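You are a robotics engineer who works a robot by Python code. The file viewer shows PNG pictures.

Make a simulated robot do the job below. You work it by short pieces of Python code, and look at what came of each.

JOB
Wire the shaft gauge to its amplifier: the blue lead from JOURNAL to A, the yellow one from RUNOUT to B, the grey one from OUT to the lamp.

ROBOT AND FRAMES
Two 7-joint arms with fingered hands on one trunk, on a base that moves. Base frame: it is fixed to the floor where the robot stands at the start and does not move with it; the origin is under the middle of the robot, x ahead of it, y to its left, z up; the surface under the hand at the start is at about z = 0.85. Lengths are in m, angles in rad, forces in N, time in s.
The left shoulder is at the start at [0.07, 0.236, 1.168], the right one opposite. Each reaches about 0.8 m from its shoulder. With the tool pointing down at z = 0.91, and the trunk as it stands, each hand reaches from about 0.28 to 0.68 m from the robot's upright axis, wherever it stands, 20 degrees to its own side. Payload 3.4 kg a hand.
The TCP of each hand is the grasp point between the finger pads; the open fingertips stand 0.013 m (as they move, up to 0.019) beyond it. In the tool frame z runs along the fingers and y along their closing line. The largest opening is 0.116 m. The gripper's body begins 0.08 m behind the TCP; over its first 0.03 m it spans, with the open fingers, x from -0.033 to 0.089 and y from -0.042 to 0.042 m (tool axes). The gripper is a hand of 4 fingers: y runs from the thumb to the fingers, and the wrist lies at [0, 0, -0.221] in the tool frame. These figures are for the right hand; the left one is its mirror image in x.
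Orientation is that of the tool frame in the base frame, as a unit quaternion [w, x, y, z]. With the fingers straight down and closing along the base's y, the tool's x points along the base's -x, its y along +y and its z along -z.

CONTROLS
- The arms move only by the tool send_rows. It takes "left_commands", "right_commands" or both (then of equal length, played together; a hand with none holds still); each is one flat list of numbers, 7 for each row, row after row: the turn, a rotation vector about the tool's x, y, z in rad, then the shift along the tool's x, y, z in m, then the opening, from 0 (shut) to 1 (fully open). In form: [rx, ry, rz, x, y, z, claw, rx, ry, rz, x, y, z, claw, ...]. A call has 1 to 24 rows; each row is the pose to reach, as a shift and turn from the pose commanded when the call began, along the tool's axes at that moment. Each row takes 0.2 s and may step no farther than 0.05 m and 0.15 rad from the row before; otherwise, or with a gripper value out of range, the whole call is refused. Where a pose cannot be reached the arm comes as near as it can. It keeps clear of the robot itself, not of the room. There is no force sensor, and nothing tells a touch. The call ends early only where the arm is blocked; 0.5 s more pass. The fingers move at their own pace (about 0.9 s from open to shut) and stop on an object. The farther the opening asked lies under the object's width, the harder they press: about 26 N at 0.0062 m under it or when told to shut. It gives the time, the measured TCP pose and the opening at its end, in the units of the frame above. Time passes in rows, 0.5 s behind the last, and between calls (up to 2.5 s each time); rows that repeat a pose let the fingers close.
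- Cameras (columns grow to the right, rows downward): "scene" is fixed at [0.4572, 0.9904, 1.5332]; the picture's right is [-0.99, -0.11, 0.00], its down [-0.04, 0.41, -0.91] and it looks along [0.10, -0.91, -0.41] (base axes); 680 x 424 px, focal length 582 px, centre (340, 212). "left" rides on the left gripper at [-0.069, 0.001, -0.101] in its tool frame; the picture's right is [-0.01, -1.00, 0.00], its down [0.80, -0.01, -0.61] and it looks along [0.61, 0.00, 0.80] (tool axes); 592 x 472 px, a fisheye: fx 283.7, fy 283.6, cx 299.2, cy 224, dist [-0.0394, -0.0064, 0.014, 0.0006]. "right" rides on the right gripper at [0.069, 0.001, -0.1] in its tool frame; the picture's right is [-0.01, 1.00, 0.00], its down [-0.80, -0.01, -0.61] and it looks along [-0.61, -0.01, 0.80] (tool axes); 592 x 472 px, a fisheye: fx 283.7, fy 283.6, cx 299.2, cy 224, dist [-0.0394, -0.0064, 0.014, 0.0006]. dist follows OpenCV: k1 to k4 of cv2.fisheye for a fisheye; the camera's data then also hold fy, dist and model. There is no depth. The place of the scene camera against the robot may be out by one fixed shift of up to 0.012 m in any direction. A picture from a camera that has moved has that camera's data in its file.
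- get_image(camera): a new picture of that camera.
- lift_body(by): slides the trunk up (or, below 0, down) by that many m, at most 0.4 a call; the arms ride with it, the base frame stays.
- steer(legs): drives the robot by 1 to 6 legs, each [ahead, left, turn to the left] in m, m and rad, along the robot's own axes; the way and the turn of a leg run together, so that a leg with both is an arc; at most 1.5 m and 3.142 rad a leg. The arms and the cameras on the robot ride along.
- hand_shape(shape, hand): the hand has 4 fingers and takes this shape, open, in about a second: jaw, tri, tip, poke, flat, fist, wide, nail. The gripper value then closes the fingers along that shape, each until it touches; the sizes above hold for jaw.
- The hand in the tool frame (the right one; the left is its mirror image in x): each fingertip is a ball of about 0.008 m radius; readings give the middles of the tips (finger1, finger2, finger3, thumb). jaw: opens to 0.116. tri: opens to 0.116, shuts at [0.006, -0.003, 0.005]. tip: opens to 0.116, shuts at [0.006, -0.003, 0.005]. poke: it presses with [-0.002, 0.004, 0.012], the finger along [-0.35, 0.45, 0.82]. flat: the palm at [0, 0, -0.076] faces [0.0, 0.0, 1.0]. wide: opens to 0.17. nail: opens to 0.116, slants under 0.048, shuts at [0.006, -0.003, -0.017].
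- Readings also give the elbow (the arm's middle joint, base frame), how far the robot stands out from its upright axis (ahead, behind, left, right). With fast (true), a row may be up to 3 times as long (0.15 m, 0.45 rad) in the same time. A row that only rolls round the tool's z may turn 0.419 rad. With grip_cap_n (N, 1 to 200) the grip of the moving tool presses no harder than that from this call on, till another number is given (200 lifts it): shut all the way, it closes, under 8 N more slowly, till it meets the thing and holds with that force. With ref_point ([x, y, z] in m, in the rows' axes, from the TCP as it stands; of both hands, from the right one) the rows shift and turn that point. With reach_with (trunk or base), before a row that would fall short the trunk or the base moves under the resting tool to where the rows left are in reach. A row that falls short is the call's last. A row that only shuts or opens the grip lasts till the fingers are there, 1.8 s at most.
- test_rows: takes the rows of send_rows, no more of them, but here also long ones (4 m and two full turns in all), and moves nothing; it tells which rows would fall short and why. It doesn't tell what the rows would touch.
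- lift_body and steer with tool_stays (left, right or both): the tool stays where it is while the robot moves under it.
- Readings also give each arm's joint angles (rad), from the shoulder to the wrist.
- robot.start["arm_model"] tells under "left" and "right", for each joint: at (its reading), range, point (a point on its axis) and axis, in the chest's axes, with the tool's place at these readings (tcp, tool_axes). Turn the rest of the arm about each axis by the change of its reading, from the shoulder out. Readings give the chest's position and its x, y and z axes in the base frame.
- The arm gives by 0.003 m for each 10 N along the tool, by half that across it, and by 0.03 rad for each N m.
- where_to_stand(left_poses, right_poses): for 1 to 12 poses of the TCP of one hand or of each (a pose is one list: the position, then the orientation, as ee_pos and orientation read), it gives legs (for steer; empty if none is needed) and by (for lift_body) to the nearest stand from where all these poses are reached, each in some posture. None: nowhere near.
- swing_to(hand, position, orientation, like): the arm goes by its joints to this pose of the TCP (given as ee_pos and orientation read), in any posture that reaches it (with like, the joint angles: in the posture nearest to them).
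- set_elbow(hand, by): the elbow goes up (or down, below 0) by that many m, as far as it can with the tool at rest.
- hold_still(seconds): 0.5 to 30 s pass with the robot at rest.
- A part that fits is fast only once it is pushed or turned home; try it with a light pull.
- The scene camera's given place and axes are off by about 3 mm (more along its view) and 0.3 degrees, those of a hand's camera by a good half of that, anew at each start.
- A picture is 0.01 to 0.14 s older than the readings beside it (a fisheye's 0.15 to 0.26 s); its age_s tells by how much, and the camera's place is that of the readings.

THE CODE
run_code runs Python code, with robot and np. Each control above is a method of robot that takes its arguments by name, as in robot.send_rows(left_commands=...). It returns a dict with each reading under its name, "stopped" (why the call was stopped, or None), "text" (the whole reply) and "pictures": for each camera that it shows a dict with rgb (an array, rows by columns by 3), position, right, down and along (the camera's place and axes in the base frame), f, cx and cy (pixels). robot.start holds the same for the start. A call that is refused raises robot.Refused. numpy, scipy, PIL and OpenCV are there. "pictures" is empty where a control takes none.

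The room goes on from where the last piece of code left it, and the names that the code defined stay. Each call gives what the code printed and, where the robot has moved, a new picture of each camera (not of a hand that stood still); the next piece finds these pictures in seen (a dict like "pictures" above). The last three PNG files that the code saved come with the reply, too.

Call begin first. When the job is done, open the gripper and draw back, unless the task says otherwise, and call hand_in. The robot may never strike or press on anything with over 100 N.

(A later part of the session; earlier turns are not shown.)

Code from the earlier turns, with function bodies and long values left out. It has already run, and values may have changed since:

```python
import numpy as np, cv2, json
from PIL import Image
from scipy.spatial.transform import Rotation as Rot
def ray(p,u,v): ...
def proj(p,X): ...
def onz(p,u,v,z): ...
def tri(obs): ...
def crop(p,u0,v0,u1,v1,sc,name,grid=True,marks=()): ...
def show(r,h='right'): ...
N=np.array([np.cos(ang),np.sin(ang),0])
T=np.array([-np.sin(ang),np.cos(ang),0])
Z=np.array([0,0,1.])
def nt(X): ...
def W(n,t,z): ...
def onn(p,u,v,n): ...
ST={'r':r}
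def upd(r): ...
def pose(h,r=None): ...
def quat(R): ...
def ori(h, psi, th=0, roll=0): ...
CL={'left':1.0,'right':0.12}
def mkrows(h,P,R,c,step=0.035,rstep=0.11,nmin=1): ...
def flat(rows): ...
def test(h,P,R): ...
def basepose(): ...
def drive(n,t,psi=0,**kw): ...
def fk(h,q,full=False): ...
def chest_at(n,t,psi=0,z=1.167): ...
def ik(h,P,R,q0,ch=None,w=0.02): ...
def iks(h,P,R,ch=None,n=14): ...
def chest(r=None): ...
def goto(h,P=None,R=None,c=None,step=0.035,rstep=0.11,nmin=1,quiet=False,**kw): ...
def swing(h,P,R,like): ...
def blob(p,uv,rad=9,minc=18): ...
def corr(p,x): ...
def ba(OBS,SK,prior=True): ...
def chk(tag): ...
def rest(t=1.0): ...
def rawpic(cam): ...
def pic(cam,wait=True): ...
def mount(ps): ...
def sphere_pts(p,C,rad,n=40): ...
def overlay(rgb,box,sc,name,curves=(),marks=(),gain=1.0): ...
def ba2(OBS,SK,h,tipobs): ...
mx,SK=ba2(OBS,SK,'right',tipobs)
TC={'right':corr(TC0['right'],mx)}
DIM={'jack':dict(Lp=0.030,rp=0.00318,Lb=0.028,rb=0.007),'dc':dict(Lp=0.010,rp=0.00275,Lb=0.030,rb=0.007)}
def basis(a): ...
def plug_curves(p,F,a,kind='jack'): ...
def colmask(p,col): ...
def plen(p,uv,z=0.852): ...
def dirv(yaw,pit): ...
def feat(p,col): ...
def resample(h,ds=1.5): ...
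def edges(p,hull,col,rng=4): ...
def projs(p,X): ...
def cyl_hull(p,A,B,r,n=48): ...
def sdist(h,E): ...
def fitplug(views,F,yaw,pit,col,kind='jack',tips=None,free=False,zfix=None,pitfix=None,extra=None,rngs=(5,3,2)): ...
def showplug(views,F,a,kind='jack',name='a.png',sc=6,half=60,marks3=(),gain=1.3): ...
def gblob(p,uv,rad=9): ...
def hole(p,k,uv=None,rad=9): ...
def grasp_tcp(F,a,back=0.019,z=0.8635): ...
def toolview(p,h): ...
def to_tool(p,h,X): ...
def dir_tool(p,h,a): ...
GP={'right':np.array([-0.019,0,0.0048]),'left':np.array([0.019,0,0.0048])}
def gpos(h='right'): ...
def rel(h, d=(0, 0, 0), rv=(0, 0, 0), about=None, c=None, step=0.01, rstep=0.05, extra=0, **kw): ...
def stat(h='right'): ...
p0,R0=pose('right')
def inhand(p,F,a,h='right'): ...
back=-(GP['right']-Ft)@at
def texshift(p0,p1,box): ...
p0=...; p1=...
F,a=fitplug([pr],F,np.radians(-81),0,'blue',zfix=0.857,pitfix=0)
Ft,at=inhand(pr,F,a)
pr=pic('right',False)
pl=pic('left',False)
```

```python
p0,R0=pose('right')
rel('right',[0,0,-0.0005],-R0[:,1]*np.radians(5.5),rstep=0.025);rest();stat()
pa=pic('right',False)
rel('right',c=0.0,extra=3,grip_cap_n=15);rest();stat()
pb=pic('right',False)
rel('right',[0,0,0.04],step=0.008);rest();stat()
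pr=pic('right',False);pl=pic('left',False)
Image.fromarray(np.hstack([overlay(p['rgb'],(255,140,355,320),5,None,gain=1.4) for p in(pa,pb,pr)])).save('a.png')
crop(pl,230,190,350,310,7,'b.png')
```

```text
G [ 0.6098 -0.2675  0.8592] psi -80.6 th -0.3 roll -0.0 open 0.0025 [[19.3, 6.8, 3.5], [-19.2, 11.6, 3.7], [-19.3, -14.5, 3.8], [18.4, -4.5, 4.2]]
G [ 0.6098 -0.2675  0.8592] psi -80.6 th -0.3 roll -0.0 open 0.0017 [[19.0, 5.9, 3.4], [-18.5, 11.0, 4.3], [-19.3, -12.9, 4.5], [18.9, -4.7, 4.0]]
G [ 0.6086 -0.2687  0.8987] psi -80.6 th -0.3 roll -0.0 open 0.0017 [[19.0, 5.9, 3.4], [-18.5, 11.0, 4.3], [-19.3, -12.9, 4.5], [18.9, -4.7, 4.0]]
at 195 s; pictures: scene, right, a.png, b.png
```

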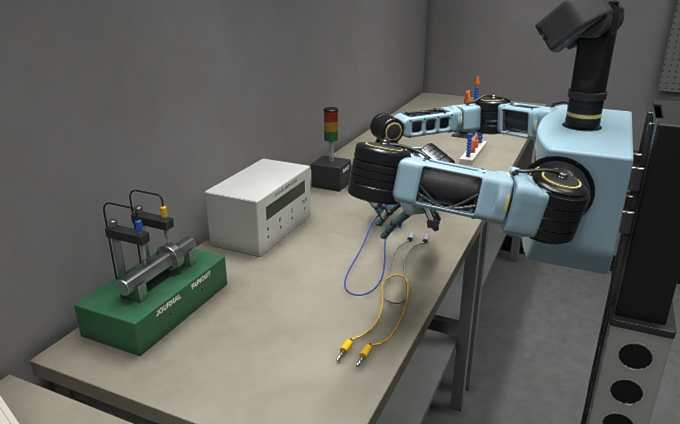

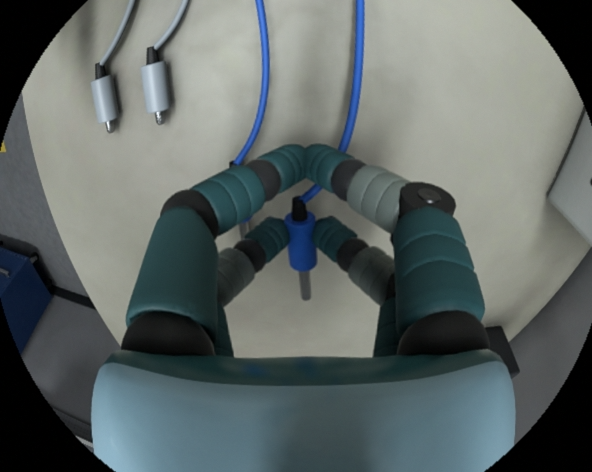

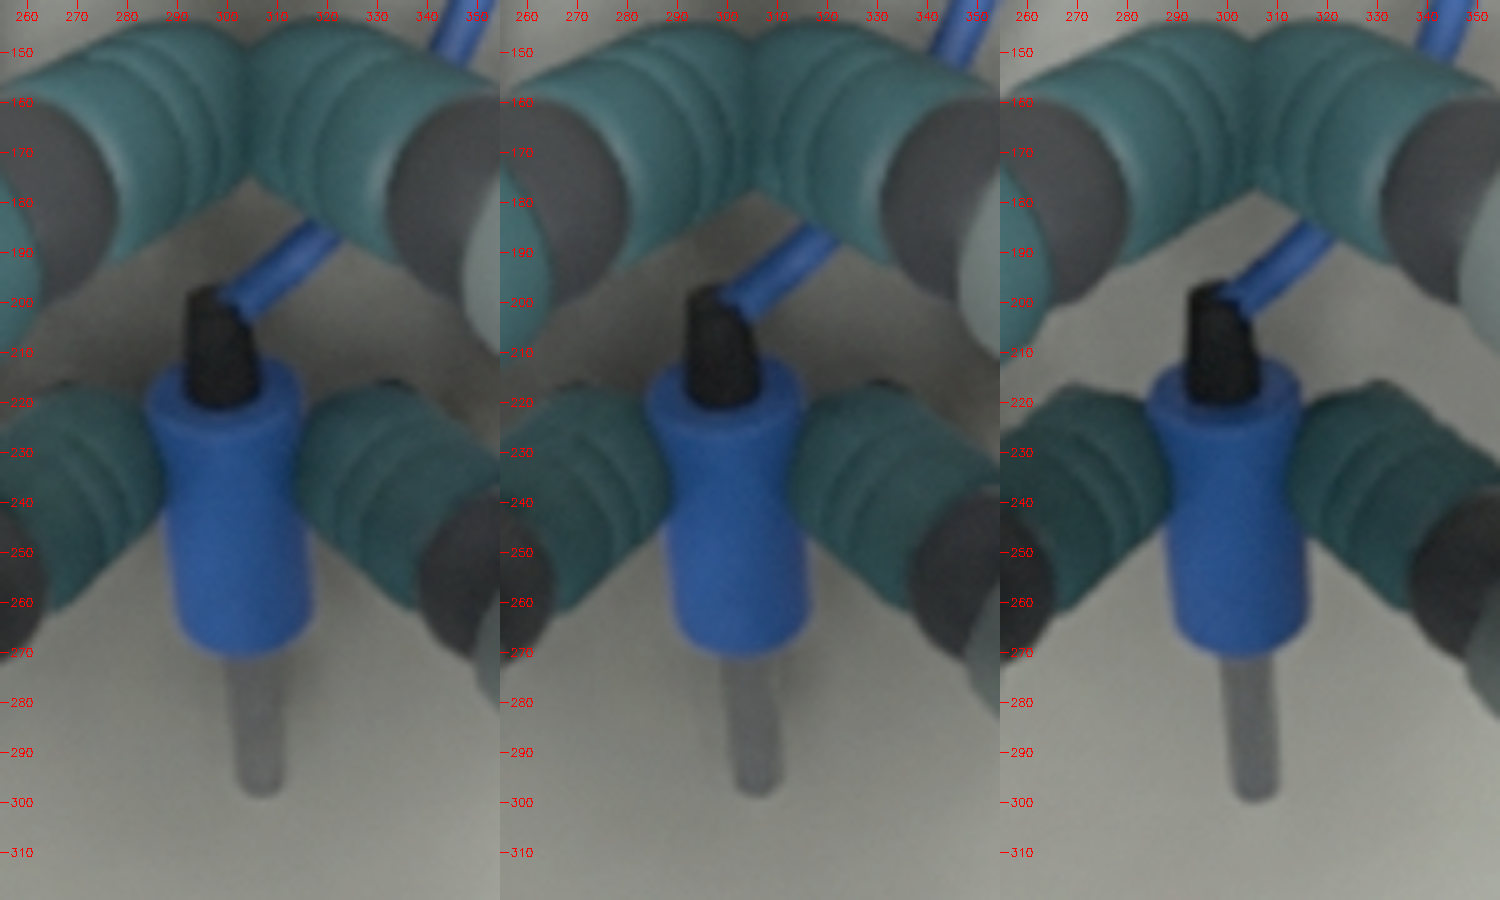

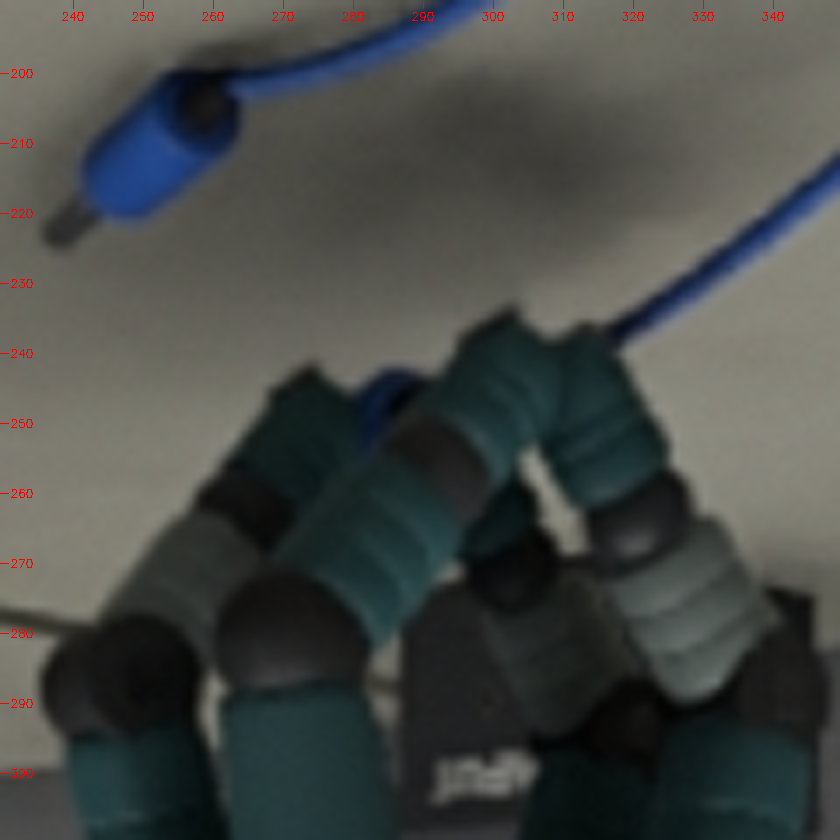

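```python
goto('left',W(0.55,0.05,0.97),ori('left',-60,30),quiet=True)
goto('right',W(0.60,-0.20,0.93),ori('right',-40,0),step=0.02,rstep=0.07,quiet=True)
goto('right',W(0.62,-0.15,0.93),ori('right',0,0),step=0.02,rstep=0.07)
goto('left',W(0.645,-0.035,0.935),ori('left',-80,35))
pr=pic('right');pl=pic('left',False);stat()
crop(pr,250,170,360,320,6,'a.png')
crop(pl,230,150,370,270,7,'b.png')
```

```text
right at [ 0.6209 -0.1499  0.9294] err mm [ 0.9  0.1 -0.6] rot err deg 0.48 open 0.0017 q [ 1.46  0.49 -1.47  1.49  1.46 -1.6  -0.57]
left at [ 0.6438 -0.0384  0.9356] err mm [-1.2 -3.4  0.6] rot err deg 0.6 open 0.1161 q [ 1.56  0.56 -1.7   1.49 -1.24  0.91  0.97]
G [ 0.6398 -0.1505  0.9247] psi -0.3 th 0.3 roll 0.2 open 0.0017 [[19.0, 5.9, 3.4], [-18.5, 11.0, 4.3], [-19.3, -12.9, 4.5], [18.9, -4.7, 4.0]]
at 206 s; pictures: scene, right, left, a.png, b.png
```

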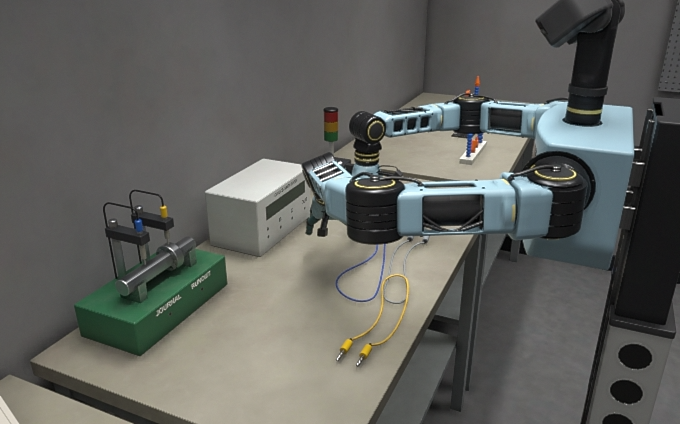

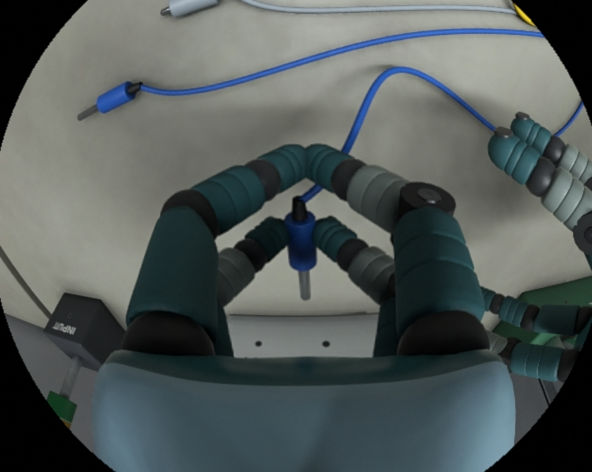

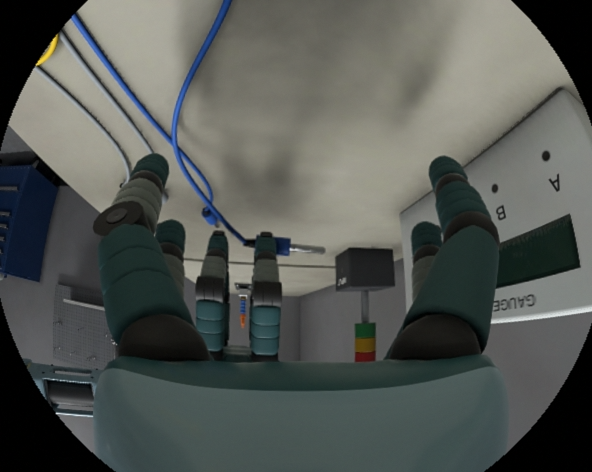

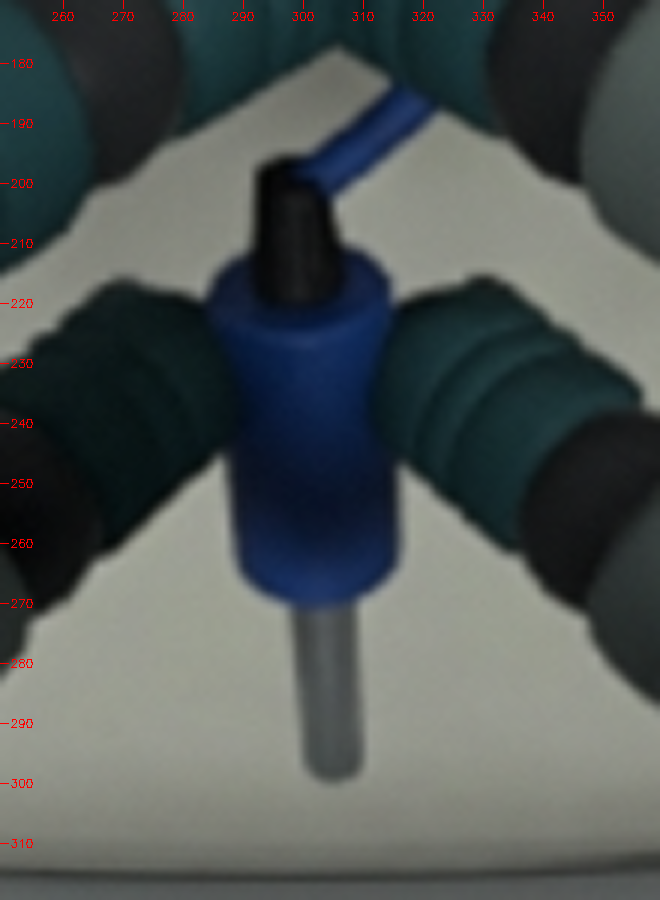

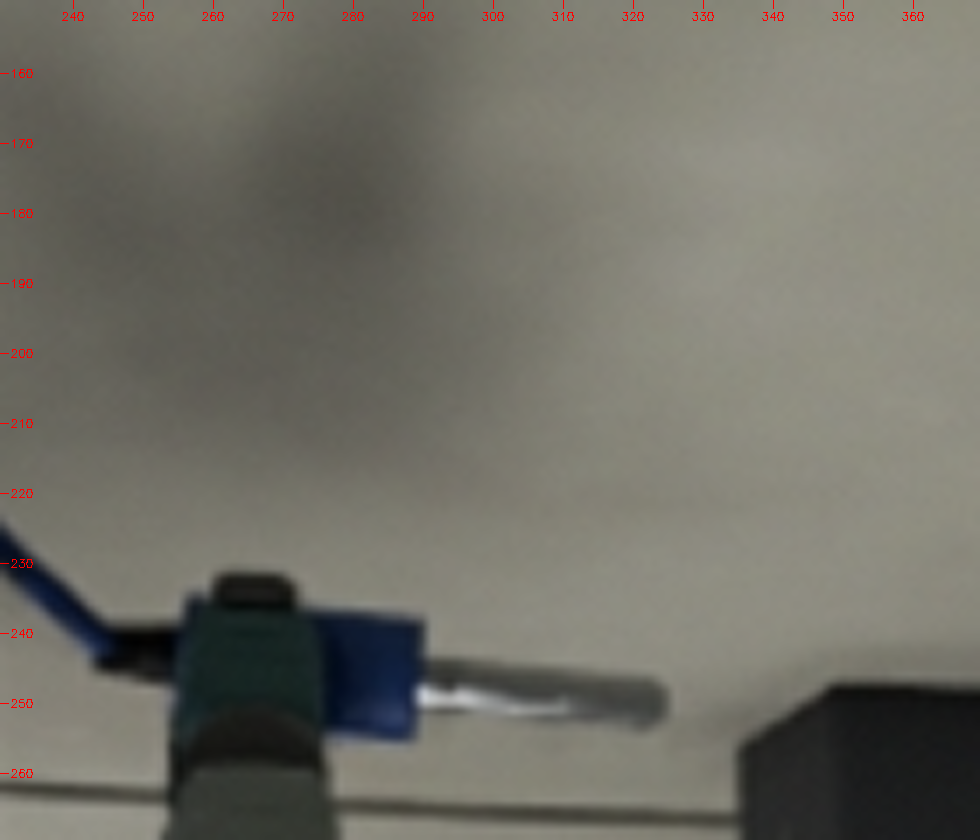

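```python
def shifted(p,du,dv): return dict(p,cx=p['cx']+du,cy=p['cy']+dv)
def fit2(pr,pl,tipr,tipl,col,kind='jack',F0=None,yaw=0,pit=0):
    d=DIM[kind]
    X,e=tri([(pr,*tipr),(pl,*tipl)]);print('tip',nt(X),e)
    pl2=shifted(pl,*(tipl-proj(pl,X)));pr2=shifted(pr,*(tipr-proj(pr,X)))
    F,a=fitplug([pr2,pl2],X-dirv(yaw,pit)*(d['Lp']-d['rp']),yaw,pit,col,kind,tips=[np.array(tipr),np.array(tipl)],rngs=(4,3,2))
    showplug([pr2,pl2],F,a,kind,half=55,sc=7)
    return F,a,pr2,pl2
F,a,pr2,pl2=fit2(pr,pl,(305,295),(321.3,250),'blue',yaw=0.08,pit=0.08)
Ft,at=inhand(pr2,F,a)
```

```text
tip [ 0.6863 -0.1488  0.9257] [[-0.0, 0.1], [-0.0, -0.1]]
F [ 0.6592 -0.1501  0.924 ] yaw 2.8 pitch 4.1 Lb,rb [0.0275 0.007 ] med res 0.23 [70, 35]
  pinch is 21.2 mm behind front; axis off the pinch (tool)  [-0.3 -1.3  3. ] axis in tool [-0.9962  0.0544 -0.0675]
at 206 s; pictures: a.png
```

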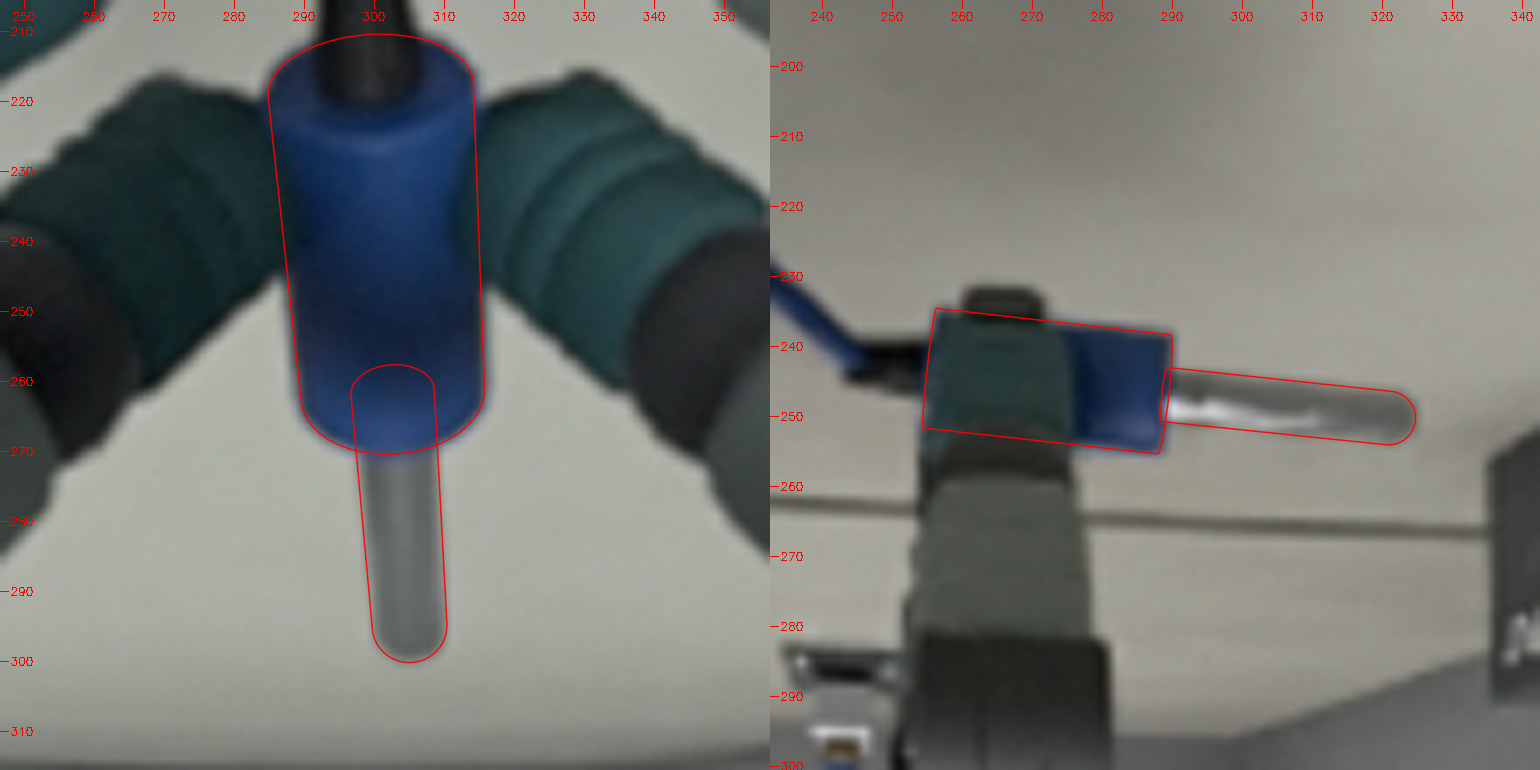

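```python
PLUG=dict(F=Ft,a=at,kind='jack',col='blue')
goto('left',W(0.58,0.15,1.0),ori('left',-50,20),quiet=True)
goto('left',W(0.45,0.42,1.10),ori('left',20,0))
pl=pic('left')
Image.fromarray(pl['rgb']).resize((1184,944),Image.LANCZOS).save('a.png')
```

```text
left at [0.4495 0.4212 1.1022] err mm [-0.5  1.2  2.2] rot err deg 0.48 open 0.1161 q [ 1.11  1.64 -0.65  1.85 -1.4   2.    2.17]
at 214 s; pictures: scene, left, a.png
```

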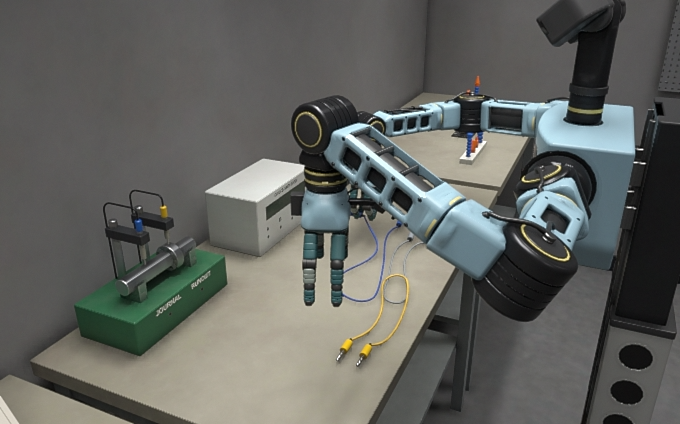

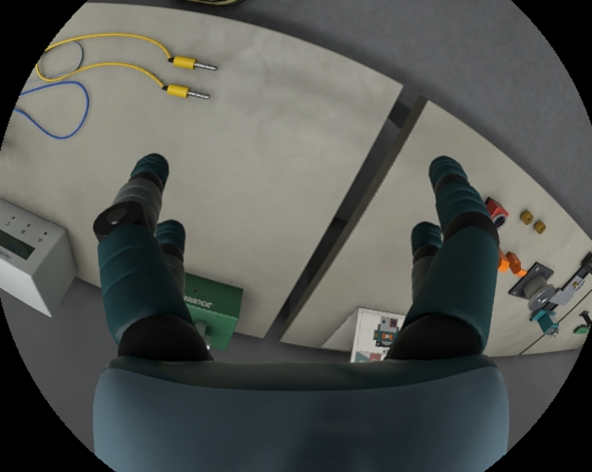

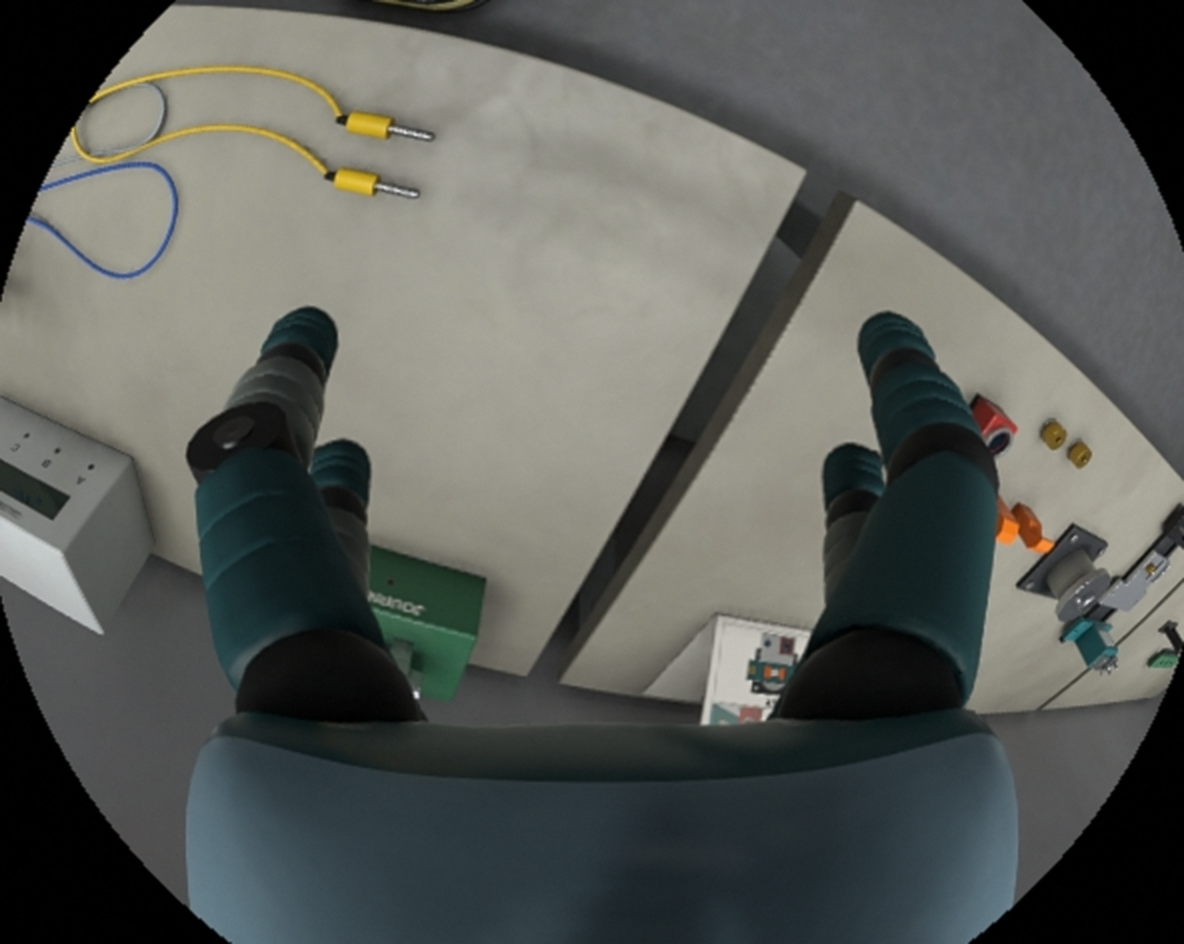

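```python
goto('left',W(0.55,0.13,1.03),ori('left',-50,20))
goto('right',W(0.66,-0.15,0.925),ori('right',0,0),step=0.02)
drive(0.10,0.22,0)
rest();stat()
```

```text
left at [0.5506 0.1267 1.0306] err mm [ 0.6 -3.3  0.6] rot err deg 0.19 open 0.1161 q [ 1.08  0.98 -0.79  2.11 -1.68  1.67  1.69]
right at [ 0.6598 -0.1492  0.9269] err mm [-0.2  0.8  1.9] rot err deg 0.37 open 0.0017 q [ 1.47  0.39 -1.48  1.24  1.46 -1.58 -0.72]
base [0.1014 0.2214 0.    ] 0.13723789435290376 [0.608, 0.263, 0.526, 0.38]
G [0.6779 0.1203 0.9208] psi 0.1 th -0.0 roll 0.0 open 0.0017 [[19.0, 5.9, 3.4], [-18.5, 11.0, 4.3], [-19.3, -12.9, 4.5], [18.9, -4.7, 4.0]]
at 222 s; pictures: scene, right, left
```

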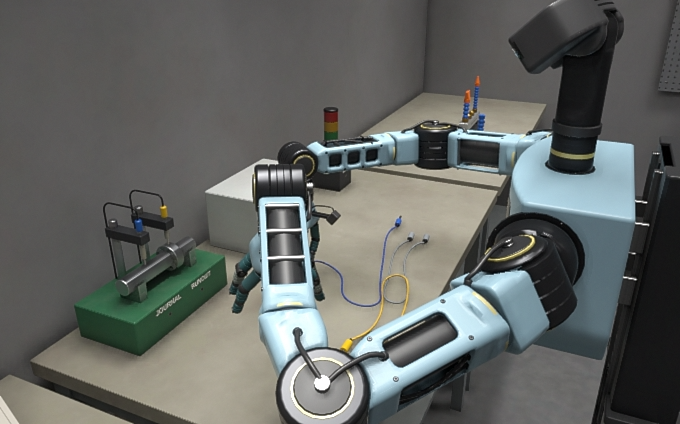

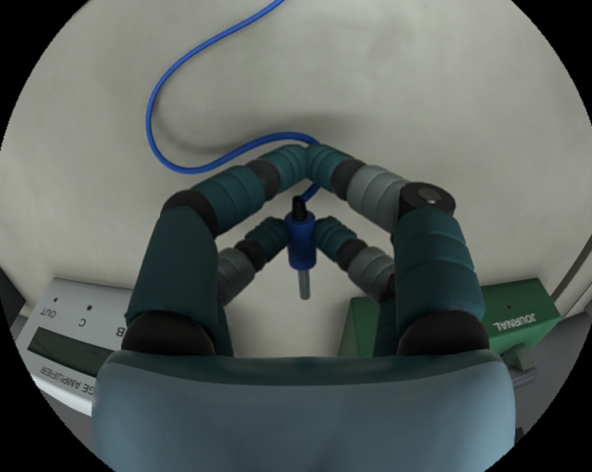

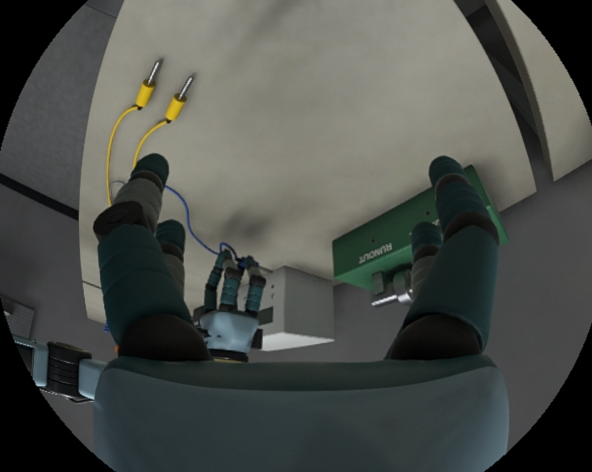

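```python
crop(seen['left'],170,230,330,370,6,'a.png')
drive(0.10,0.44,0)
goto('left',W(0.55,0.58,1.02),ori('left',-50,20))
drive(0.122,0.50,12,tool_stays='both')
rest();stat();print(ST['r']['right_joint angles'],ST['r']['left_joint angles'],ST['r']['chest position'])
```

```text
base [0.0996 0.44   0.    ] 0.13723789435290376 [0.608, 0.263, 0.526, 0.38]
left at [0.5506 0.5794 1.0199] err mm [ 0.6 -0.6 -0.1] rot err deg 0.11 open 0.1161 q [ 1.1   0.87 -0.85  2.11 -1.75  1.67  1.78]
base [0.1199 0.4993 0.    ] 12.054760033074029 [0.541, 0.263, 0.389, 0.518]
G [0.6751 0.3364 0.9212] psi 0.4 th -0.0 roll 0.2 open 0.0016 [[19.0, 5.9, 3.4], [-18.5, 11.0, 4.3], [-19.3, -12.9, 4.5], [18.9, -4.7, 4.0]]
[1.407, 0.991, -1.44, 1.728, 1.482, -1.576, -0.639] [1.227, 0.41, -1.045, 1.923, -1.866, 1.696, 1.847] [0.275, 0.4317, 1.1734]
at 231 s; pictures: scene, right, left, a.png
```

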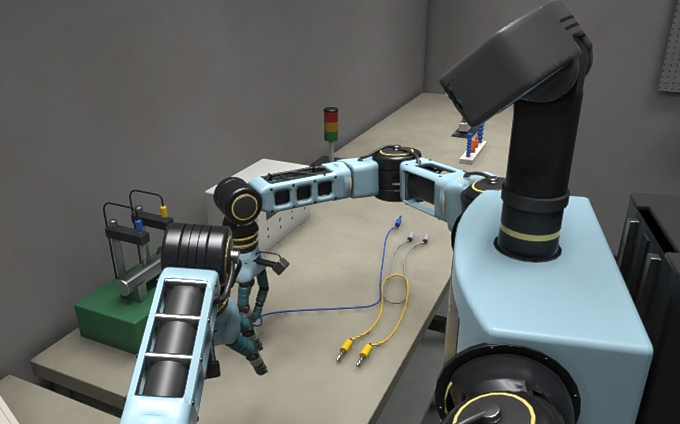

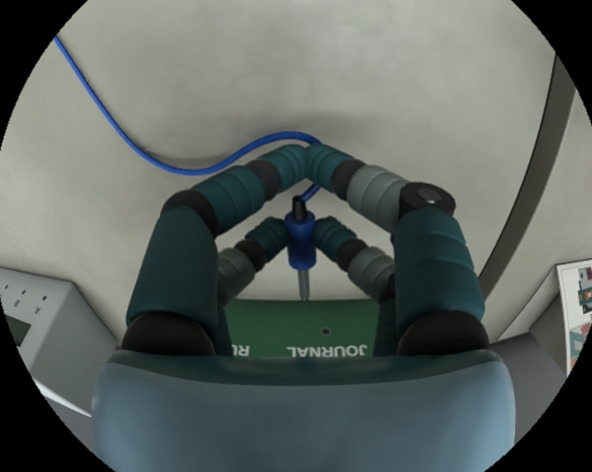

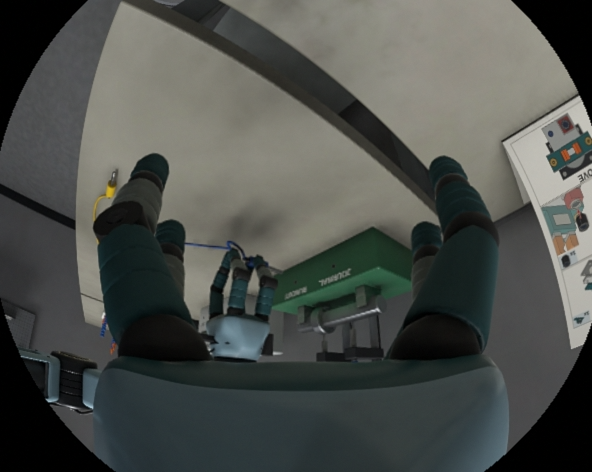

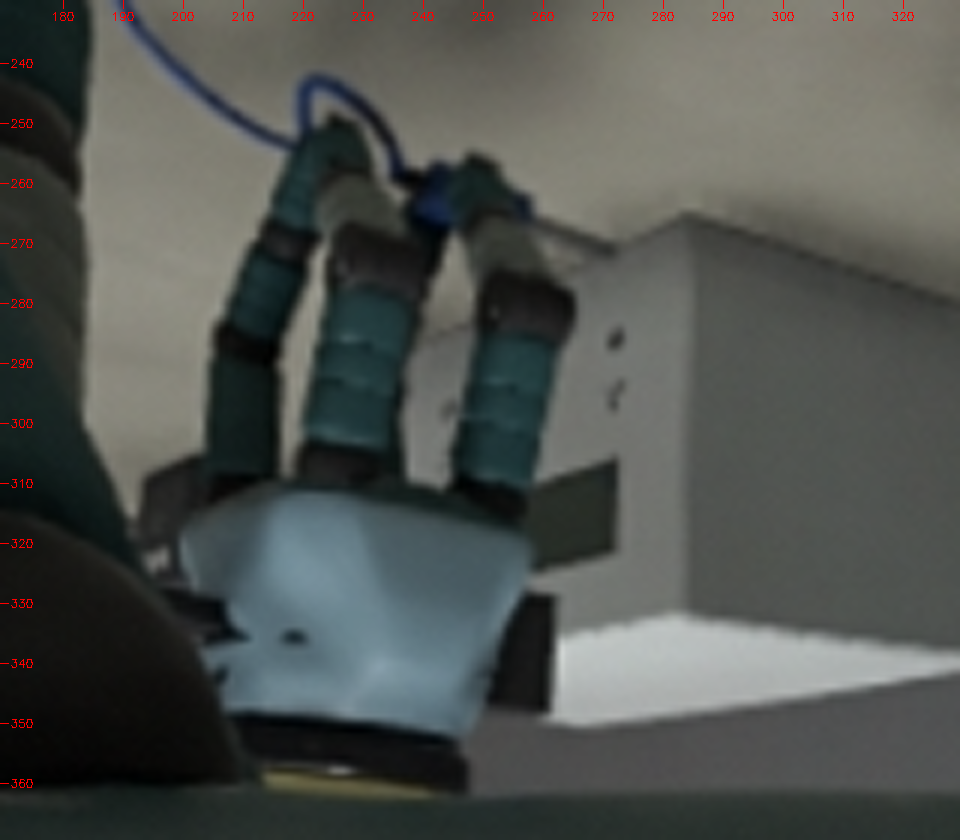

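```python
def align_R(at,roll=0,h='right',axis=None):
    axis=N if axis is None else axis
    R0=ori(h,0,0,roll);v=R0@at;c=np.cross(v,axis)
    return Rot.from_rotvec(c/np.linalg.norm(c)*np.arcsin(np.linalg.norm(c))).as_matrix()@R0
def tipt(): return PLUG['F']+PLUG['a']*DIM[PLUG['kind']]['Lp']
Ri=align_R(PLUG['a'])
Pi=SK['J']-N*0.018-Ri@tipt()
goto('right',Pi-N*0.02+Z*0.01,Ri,step=0.02)
goto('right',Pi,Ri,step=0.01)
goto('left',W(0.68,0.55,0.95),ori('left',-58,35),quiet=True)
goto('left',W(0.735,0.51,0.905),ori('left',-60,35))
pr=pic('right');pl=pic('left',False);stat()
overlay(pr['rgb'],(250,200,360,340),6,'a.png',marks=[proj(pr,SK['J'])],gain=1.5)
overlay(pl['rgb'],(220,170,360,290),7,'b.png',marks=[proj(pl,SK['J'])],gain=1.5);0
```

```text
right at [0.7101 0.3615 0.9094] err mm [ 0.9  0.6 -0.2] rot err deg 0.46 open 0.0016 q [ 1.4   0.74 -1.44  1.32  1.49 -1.61 -0.74]
right at [0.7295 0.3608 0.8984] err mm [ 0.3 -0.1 -1.2] rot err deg 0.41 open 0.0016 q [ 1.39  0.68 -1.44  1.2   1.48 -1.58 -0.79]
left at [0.7357 0.5112 0.9049] err mm [ 0.7  1.2 -0.1] rot err deg 0.11 open 0.1161 q [ 1.17 -0.03 -1.09  0.86 -1.89  1.12  1.03]
G [0.7482 0.3597 0.8924] psi -3.5 th -3.8 roll 0.1 open 0.0016 [[19.0, 5.9, 3.4], [-18.5, 11.0, 4.3], [-19.3, -12.9, 4.5], [18.9, -4.7, 4.0]]
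at 237 s; pictures: scene, right, left, a.png, b.png
```

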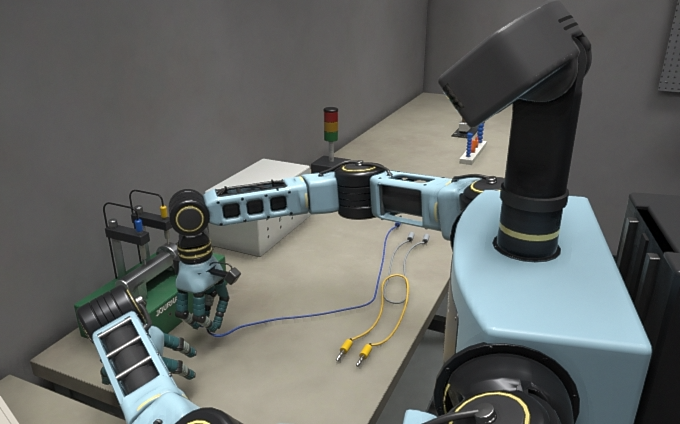

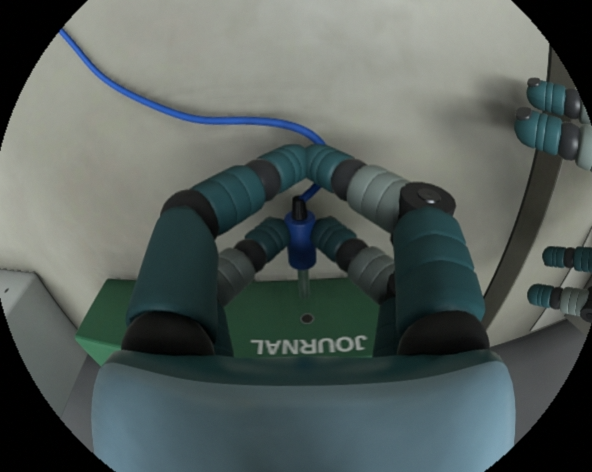

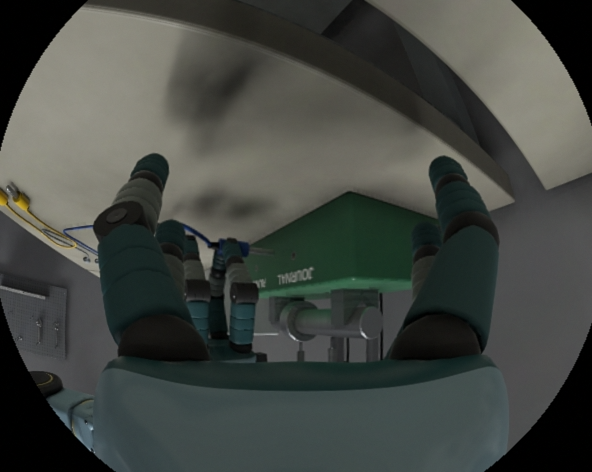

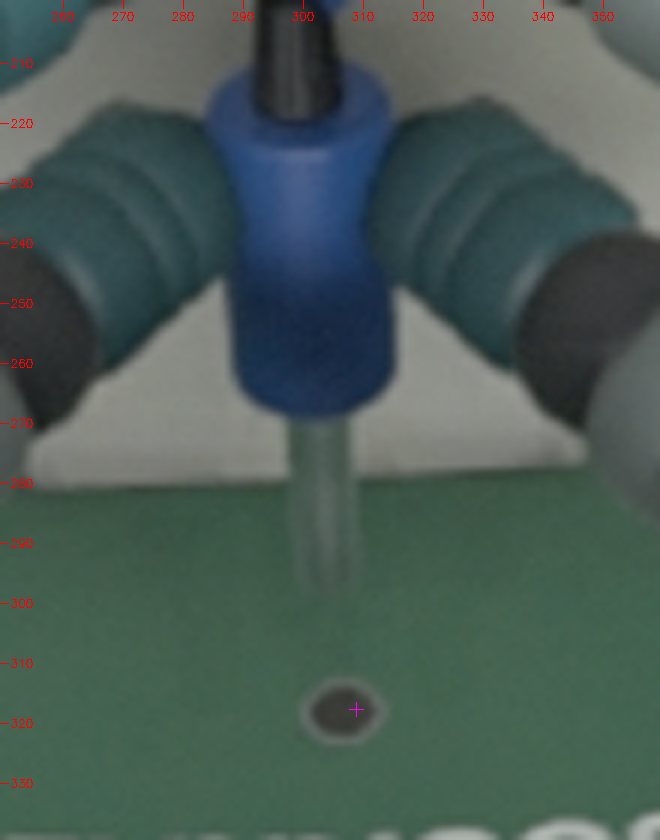

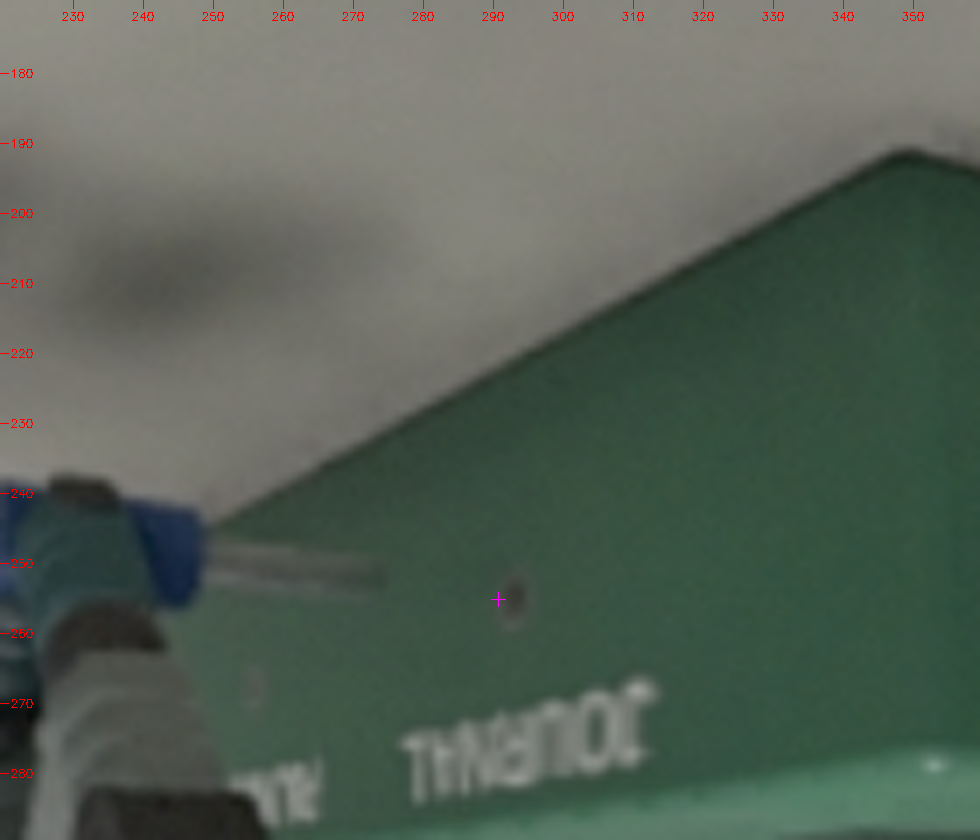

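```python
def gauge(pr,pl,hr,hl,tipr=None,tipl=None,key=None,sc=7,half=50,fitit=True):
    kind=PLUG['kind'];d=DIM[kind];hr=np.array(hr,float);hl=np.array(hl,float)
    H,e=tri([(pr,*hr),(pl,*hl)]);print('hole',nt(H),e)
    pr2=shifted(pr,*(hr-proj(pr,H)));pl2=shifted(pl,*(hl-proj(pl,H)))
    Mc=np.column_stack([pr['right'],pr['down'],pr['along']]);Mt=np.column_stack([TC['right']['right'],TC['right']['down'],TC['right']['along']])
    F0=pr['position']+Mc@Mt.T@(PLUG['F']-TC['right']['position']);a0=Mc@Mt.T@PLUG['a']
    F,a=fitplug([pr2,pl2],F0,np.arctan2(a0@T,a0@N),np.arcsin(a0[2]),PLUG['col'],kind,tips=[None if tipr is None else np.array(tipr),None if tipl is None else np.array(tipl)],rngs=(4,3,2))
    tip=F+a*d['Lp'];off=nt(tip-H)*1000
    print('TIP minus hole (n,t,z) mm',np.round(off,1),' body front',np.round(nt(F-H)*1000,1))
    PLUG['F_last'],PLUG['a_last']=inhand(pr2,F,a)
    ims=[]
    for p in(pr2,pl2):
        c=proj(p,(F+H)/2).astype(int);u0,v0=c[0]-half,c[1]-half
        ims.append(overlay(p['rgb'],(u0,v0,u0+2*half,v0+2*half),sc,None,plug_curves(p,F,a,kind),[proj(p,H)],1.5))
    Image.fromarray(np.hstack(ims)).save('a.png')
    return off,np.degrees(np.arctan2(a@T,a@N)),np.degrees(np.arcsin(a[2]))
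print(hole(pr,'J',(306.7,318)),hole(pl,'J',(292.9,255),rad=7))
gauge(pr,pl,(306.7,318),(292.9,255),(304,294),(272,252.2))
```

```text
(array([306.702 , 318.1259]), np.float64(11.71788517645333)) (array([292.9104, 255.1573]), np.float64(6.009082582948017))
hole [0.82   0.3572 0.8893] [[0.2, 1.0], [-0.4, -0.5]]
F [0.7687 0.3572 0.8893] yaw -0.8 pitch 0.1 Lb,rb [0.0275 0.007 ] med res 0.37 [62, 24]
TIP minus hole (n,t,z) mm [-21.3  -0.5   0. ]  body front [-51.3  -0.   -0. ]
  pinch is 21.4 mm behind front; axis off the pinch (tool)  [-0.3 -1.2  3.3] axis in tool [-0.9968  0.0449 -0.0668]
at 237 s; pictures: a.png
```

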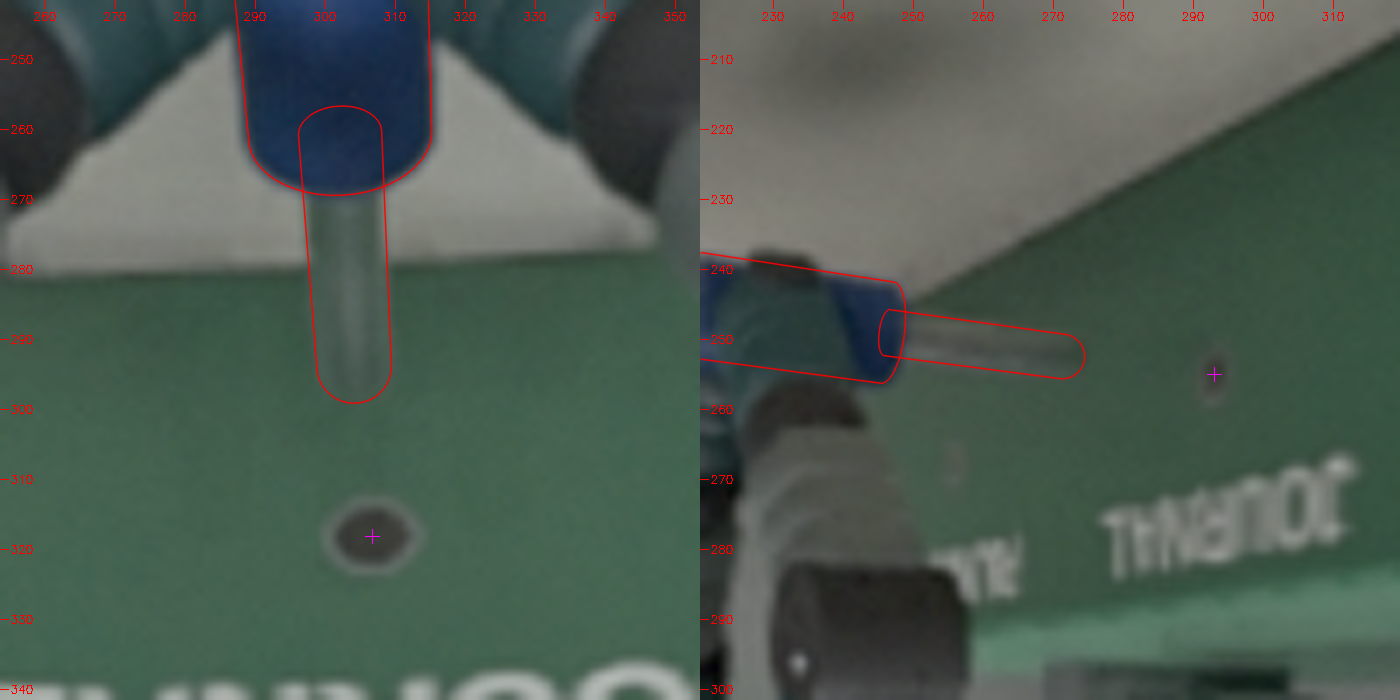

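```python
rel('right',N*0.0175,Z*np.radians(0.6),step=0.006)
pr=pic('right');pl=pic('left',False);stat()
hr=hole(pr,'J',proj(pr,SK['J'])+[-2,0]);print(hr,proj(pr,SK['J']))
a=overlay(pr['rgb'],(265,240,345,330),8,None,gain=1.5);b=overlay(pl['rgb'],(235,210,315,300),8,None,gain=1.5)
Image.fromarray(np.hstack([a,b])).save('b.png')
```

```text
G [0.7645 0.3612 0.8936] psi -2.8 th -3.6 roll 0.1 open 0.0016 [[19.0, 5.9, 3.4], [-18.5, 11.0, 4.3], [-19.3, -12.9, 4.5], [18.9, -4.7, 4.0]]
None [302.8263 300.8405]
at 239 s; pictures: scene, right, b.png
```

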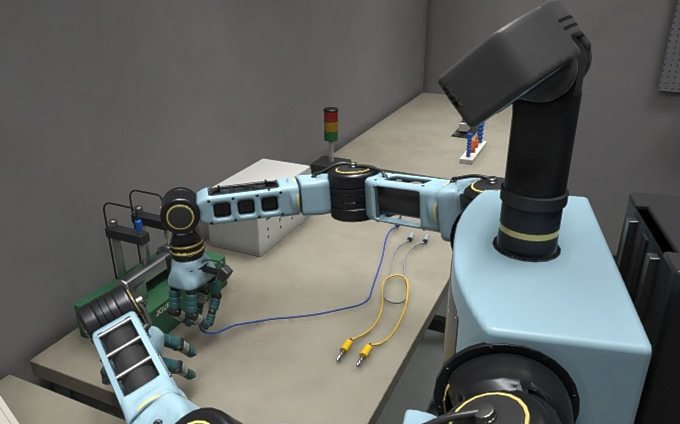

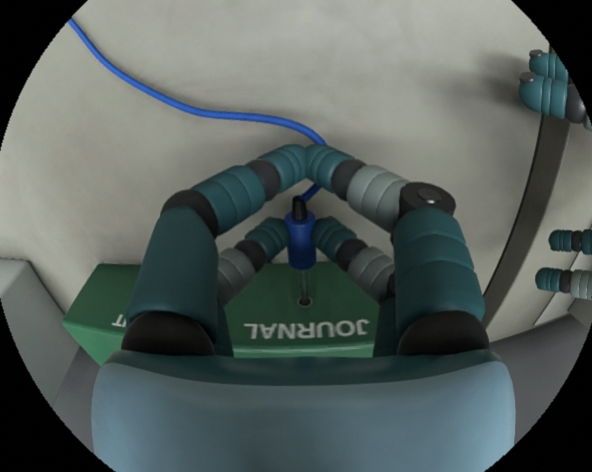

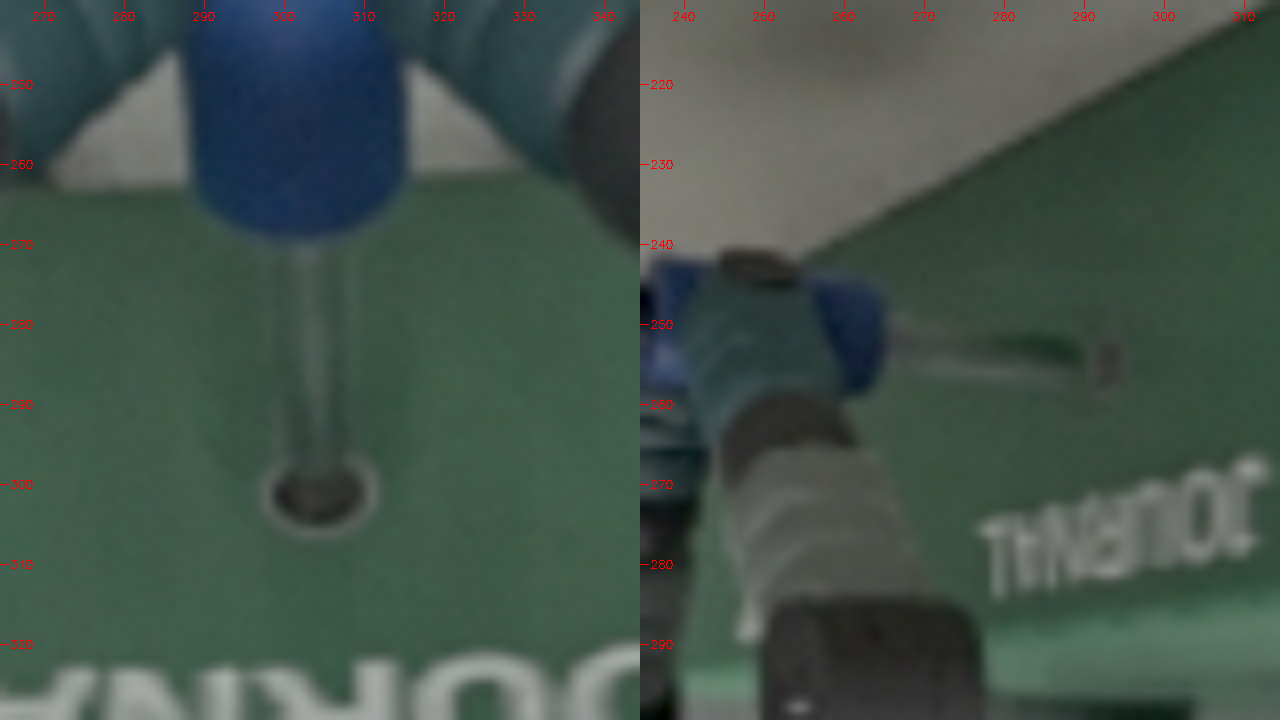

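```python
def look(boxr=(265,190,345,330),boxl=(235,195,315,335),sc=6,name='a.png',gain=1.5):
    pr=pic('right');pl=pic('left',False);stat()
    a=overlay(pr['rgb'],boxr,sc,None,gain=gain);b=overlay(pl['rgb'],boxl,sc,None,gain=gain)
    Hh=max(a.shape[0],b.shape[0]);pad=lambda x:np.pad(x,((0,Hh-x.shape[0]),(0,0),(0,0)))
    Image.fromarray(np.hstack([pad(a),pad(b)])).save(name);return pr,pl
rel('right',N*0.012,step=0.002)
pr,pl=look()
```

```text
G [0.7772 0.3594 0.8947] psi -2.8 th -3.6 roll 0.1 open 0.0016 [[19.0, 5.9, 3.4], [-18.5, 11.0, 4.3], [-19.3, -12.9, 4.5], [18.9, -4.7, 4.0]]
at 242 s; pictures: scene, right, a.png
```

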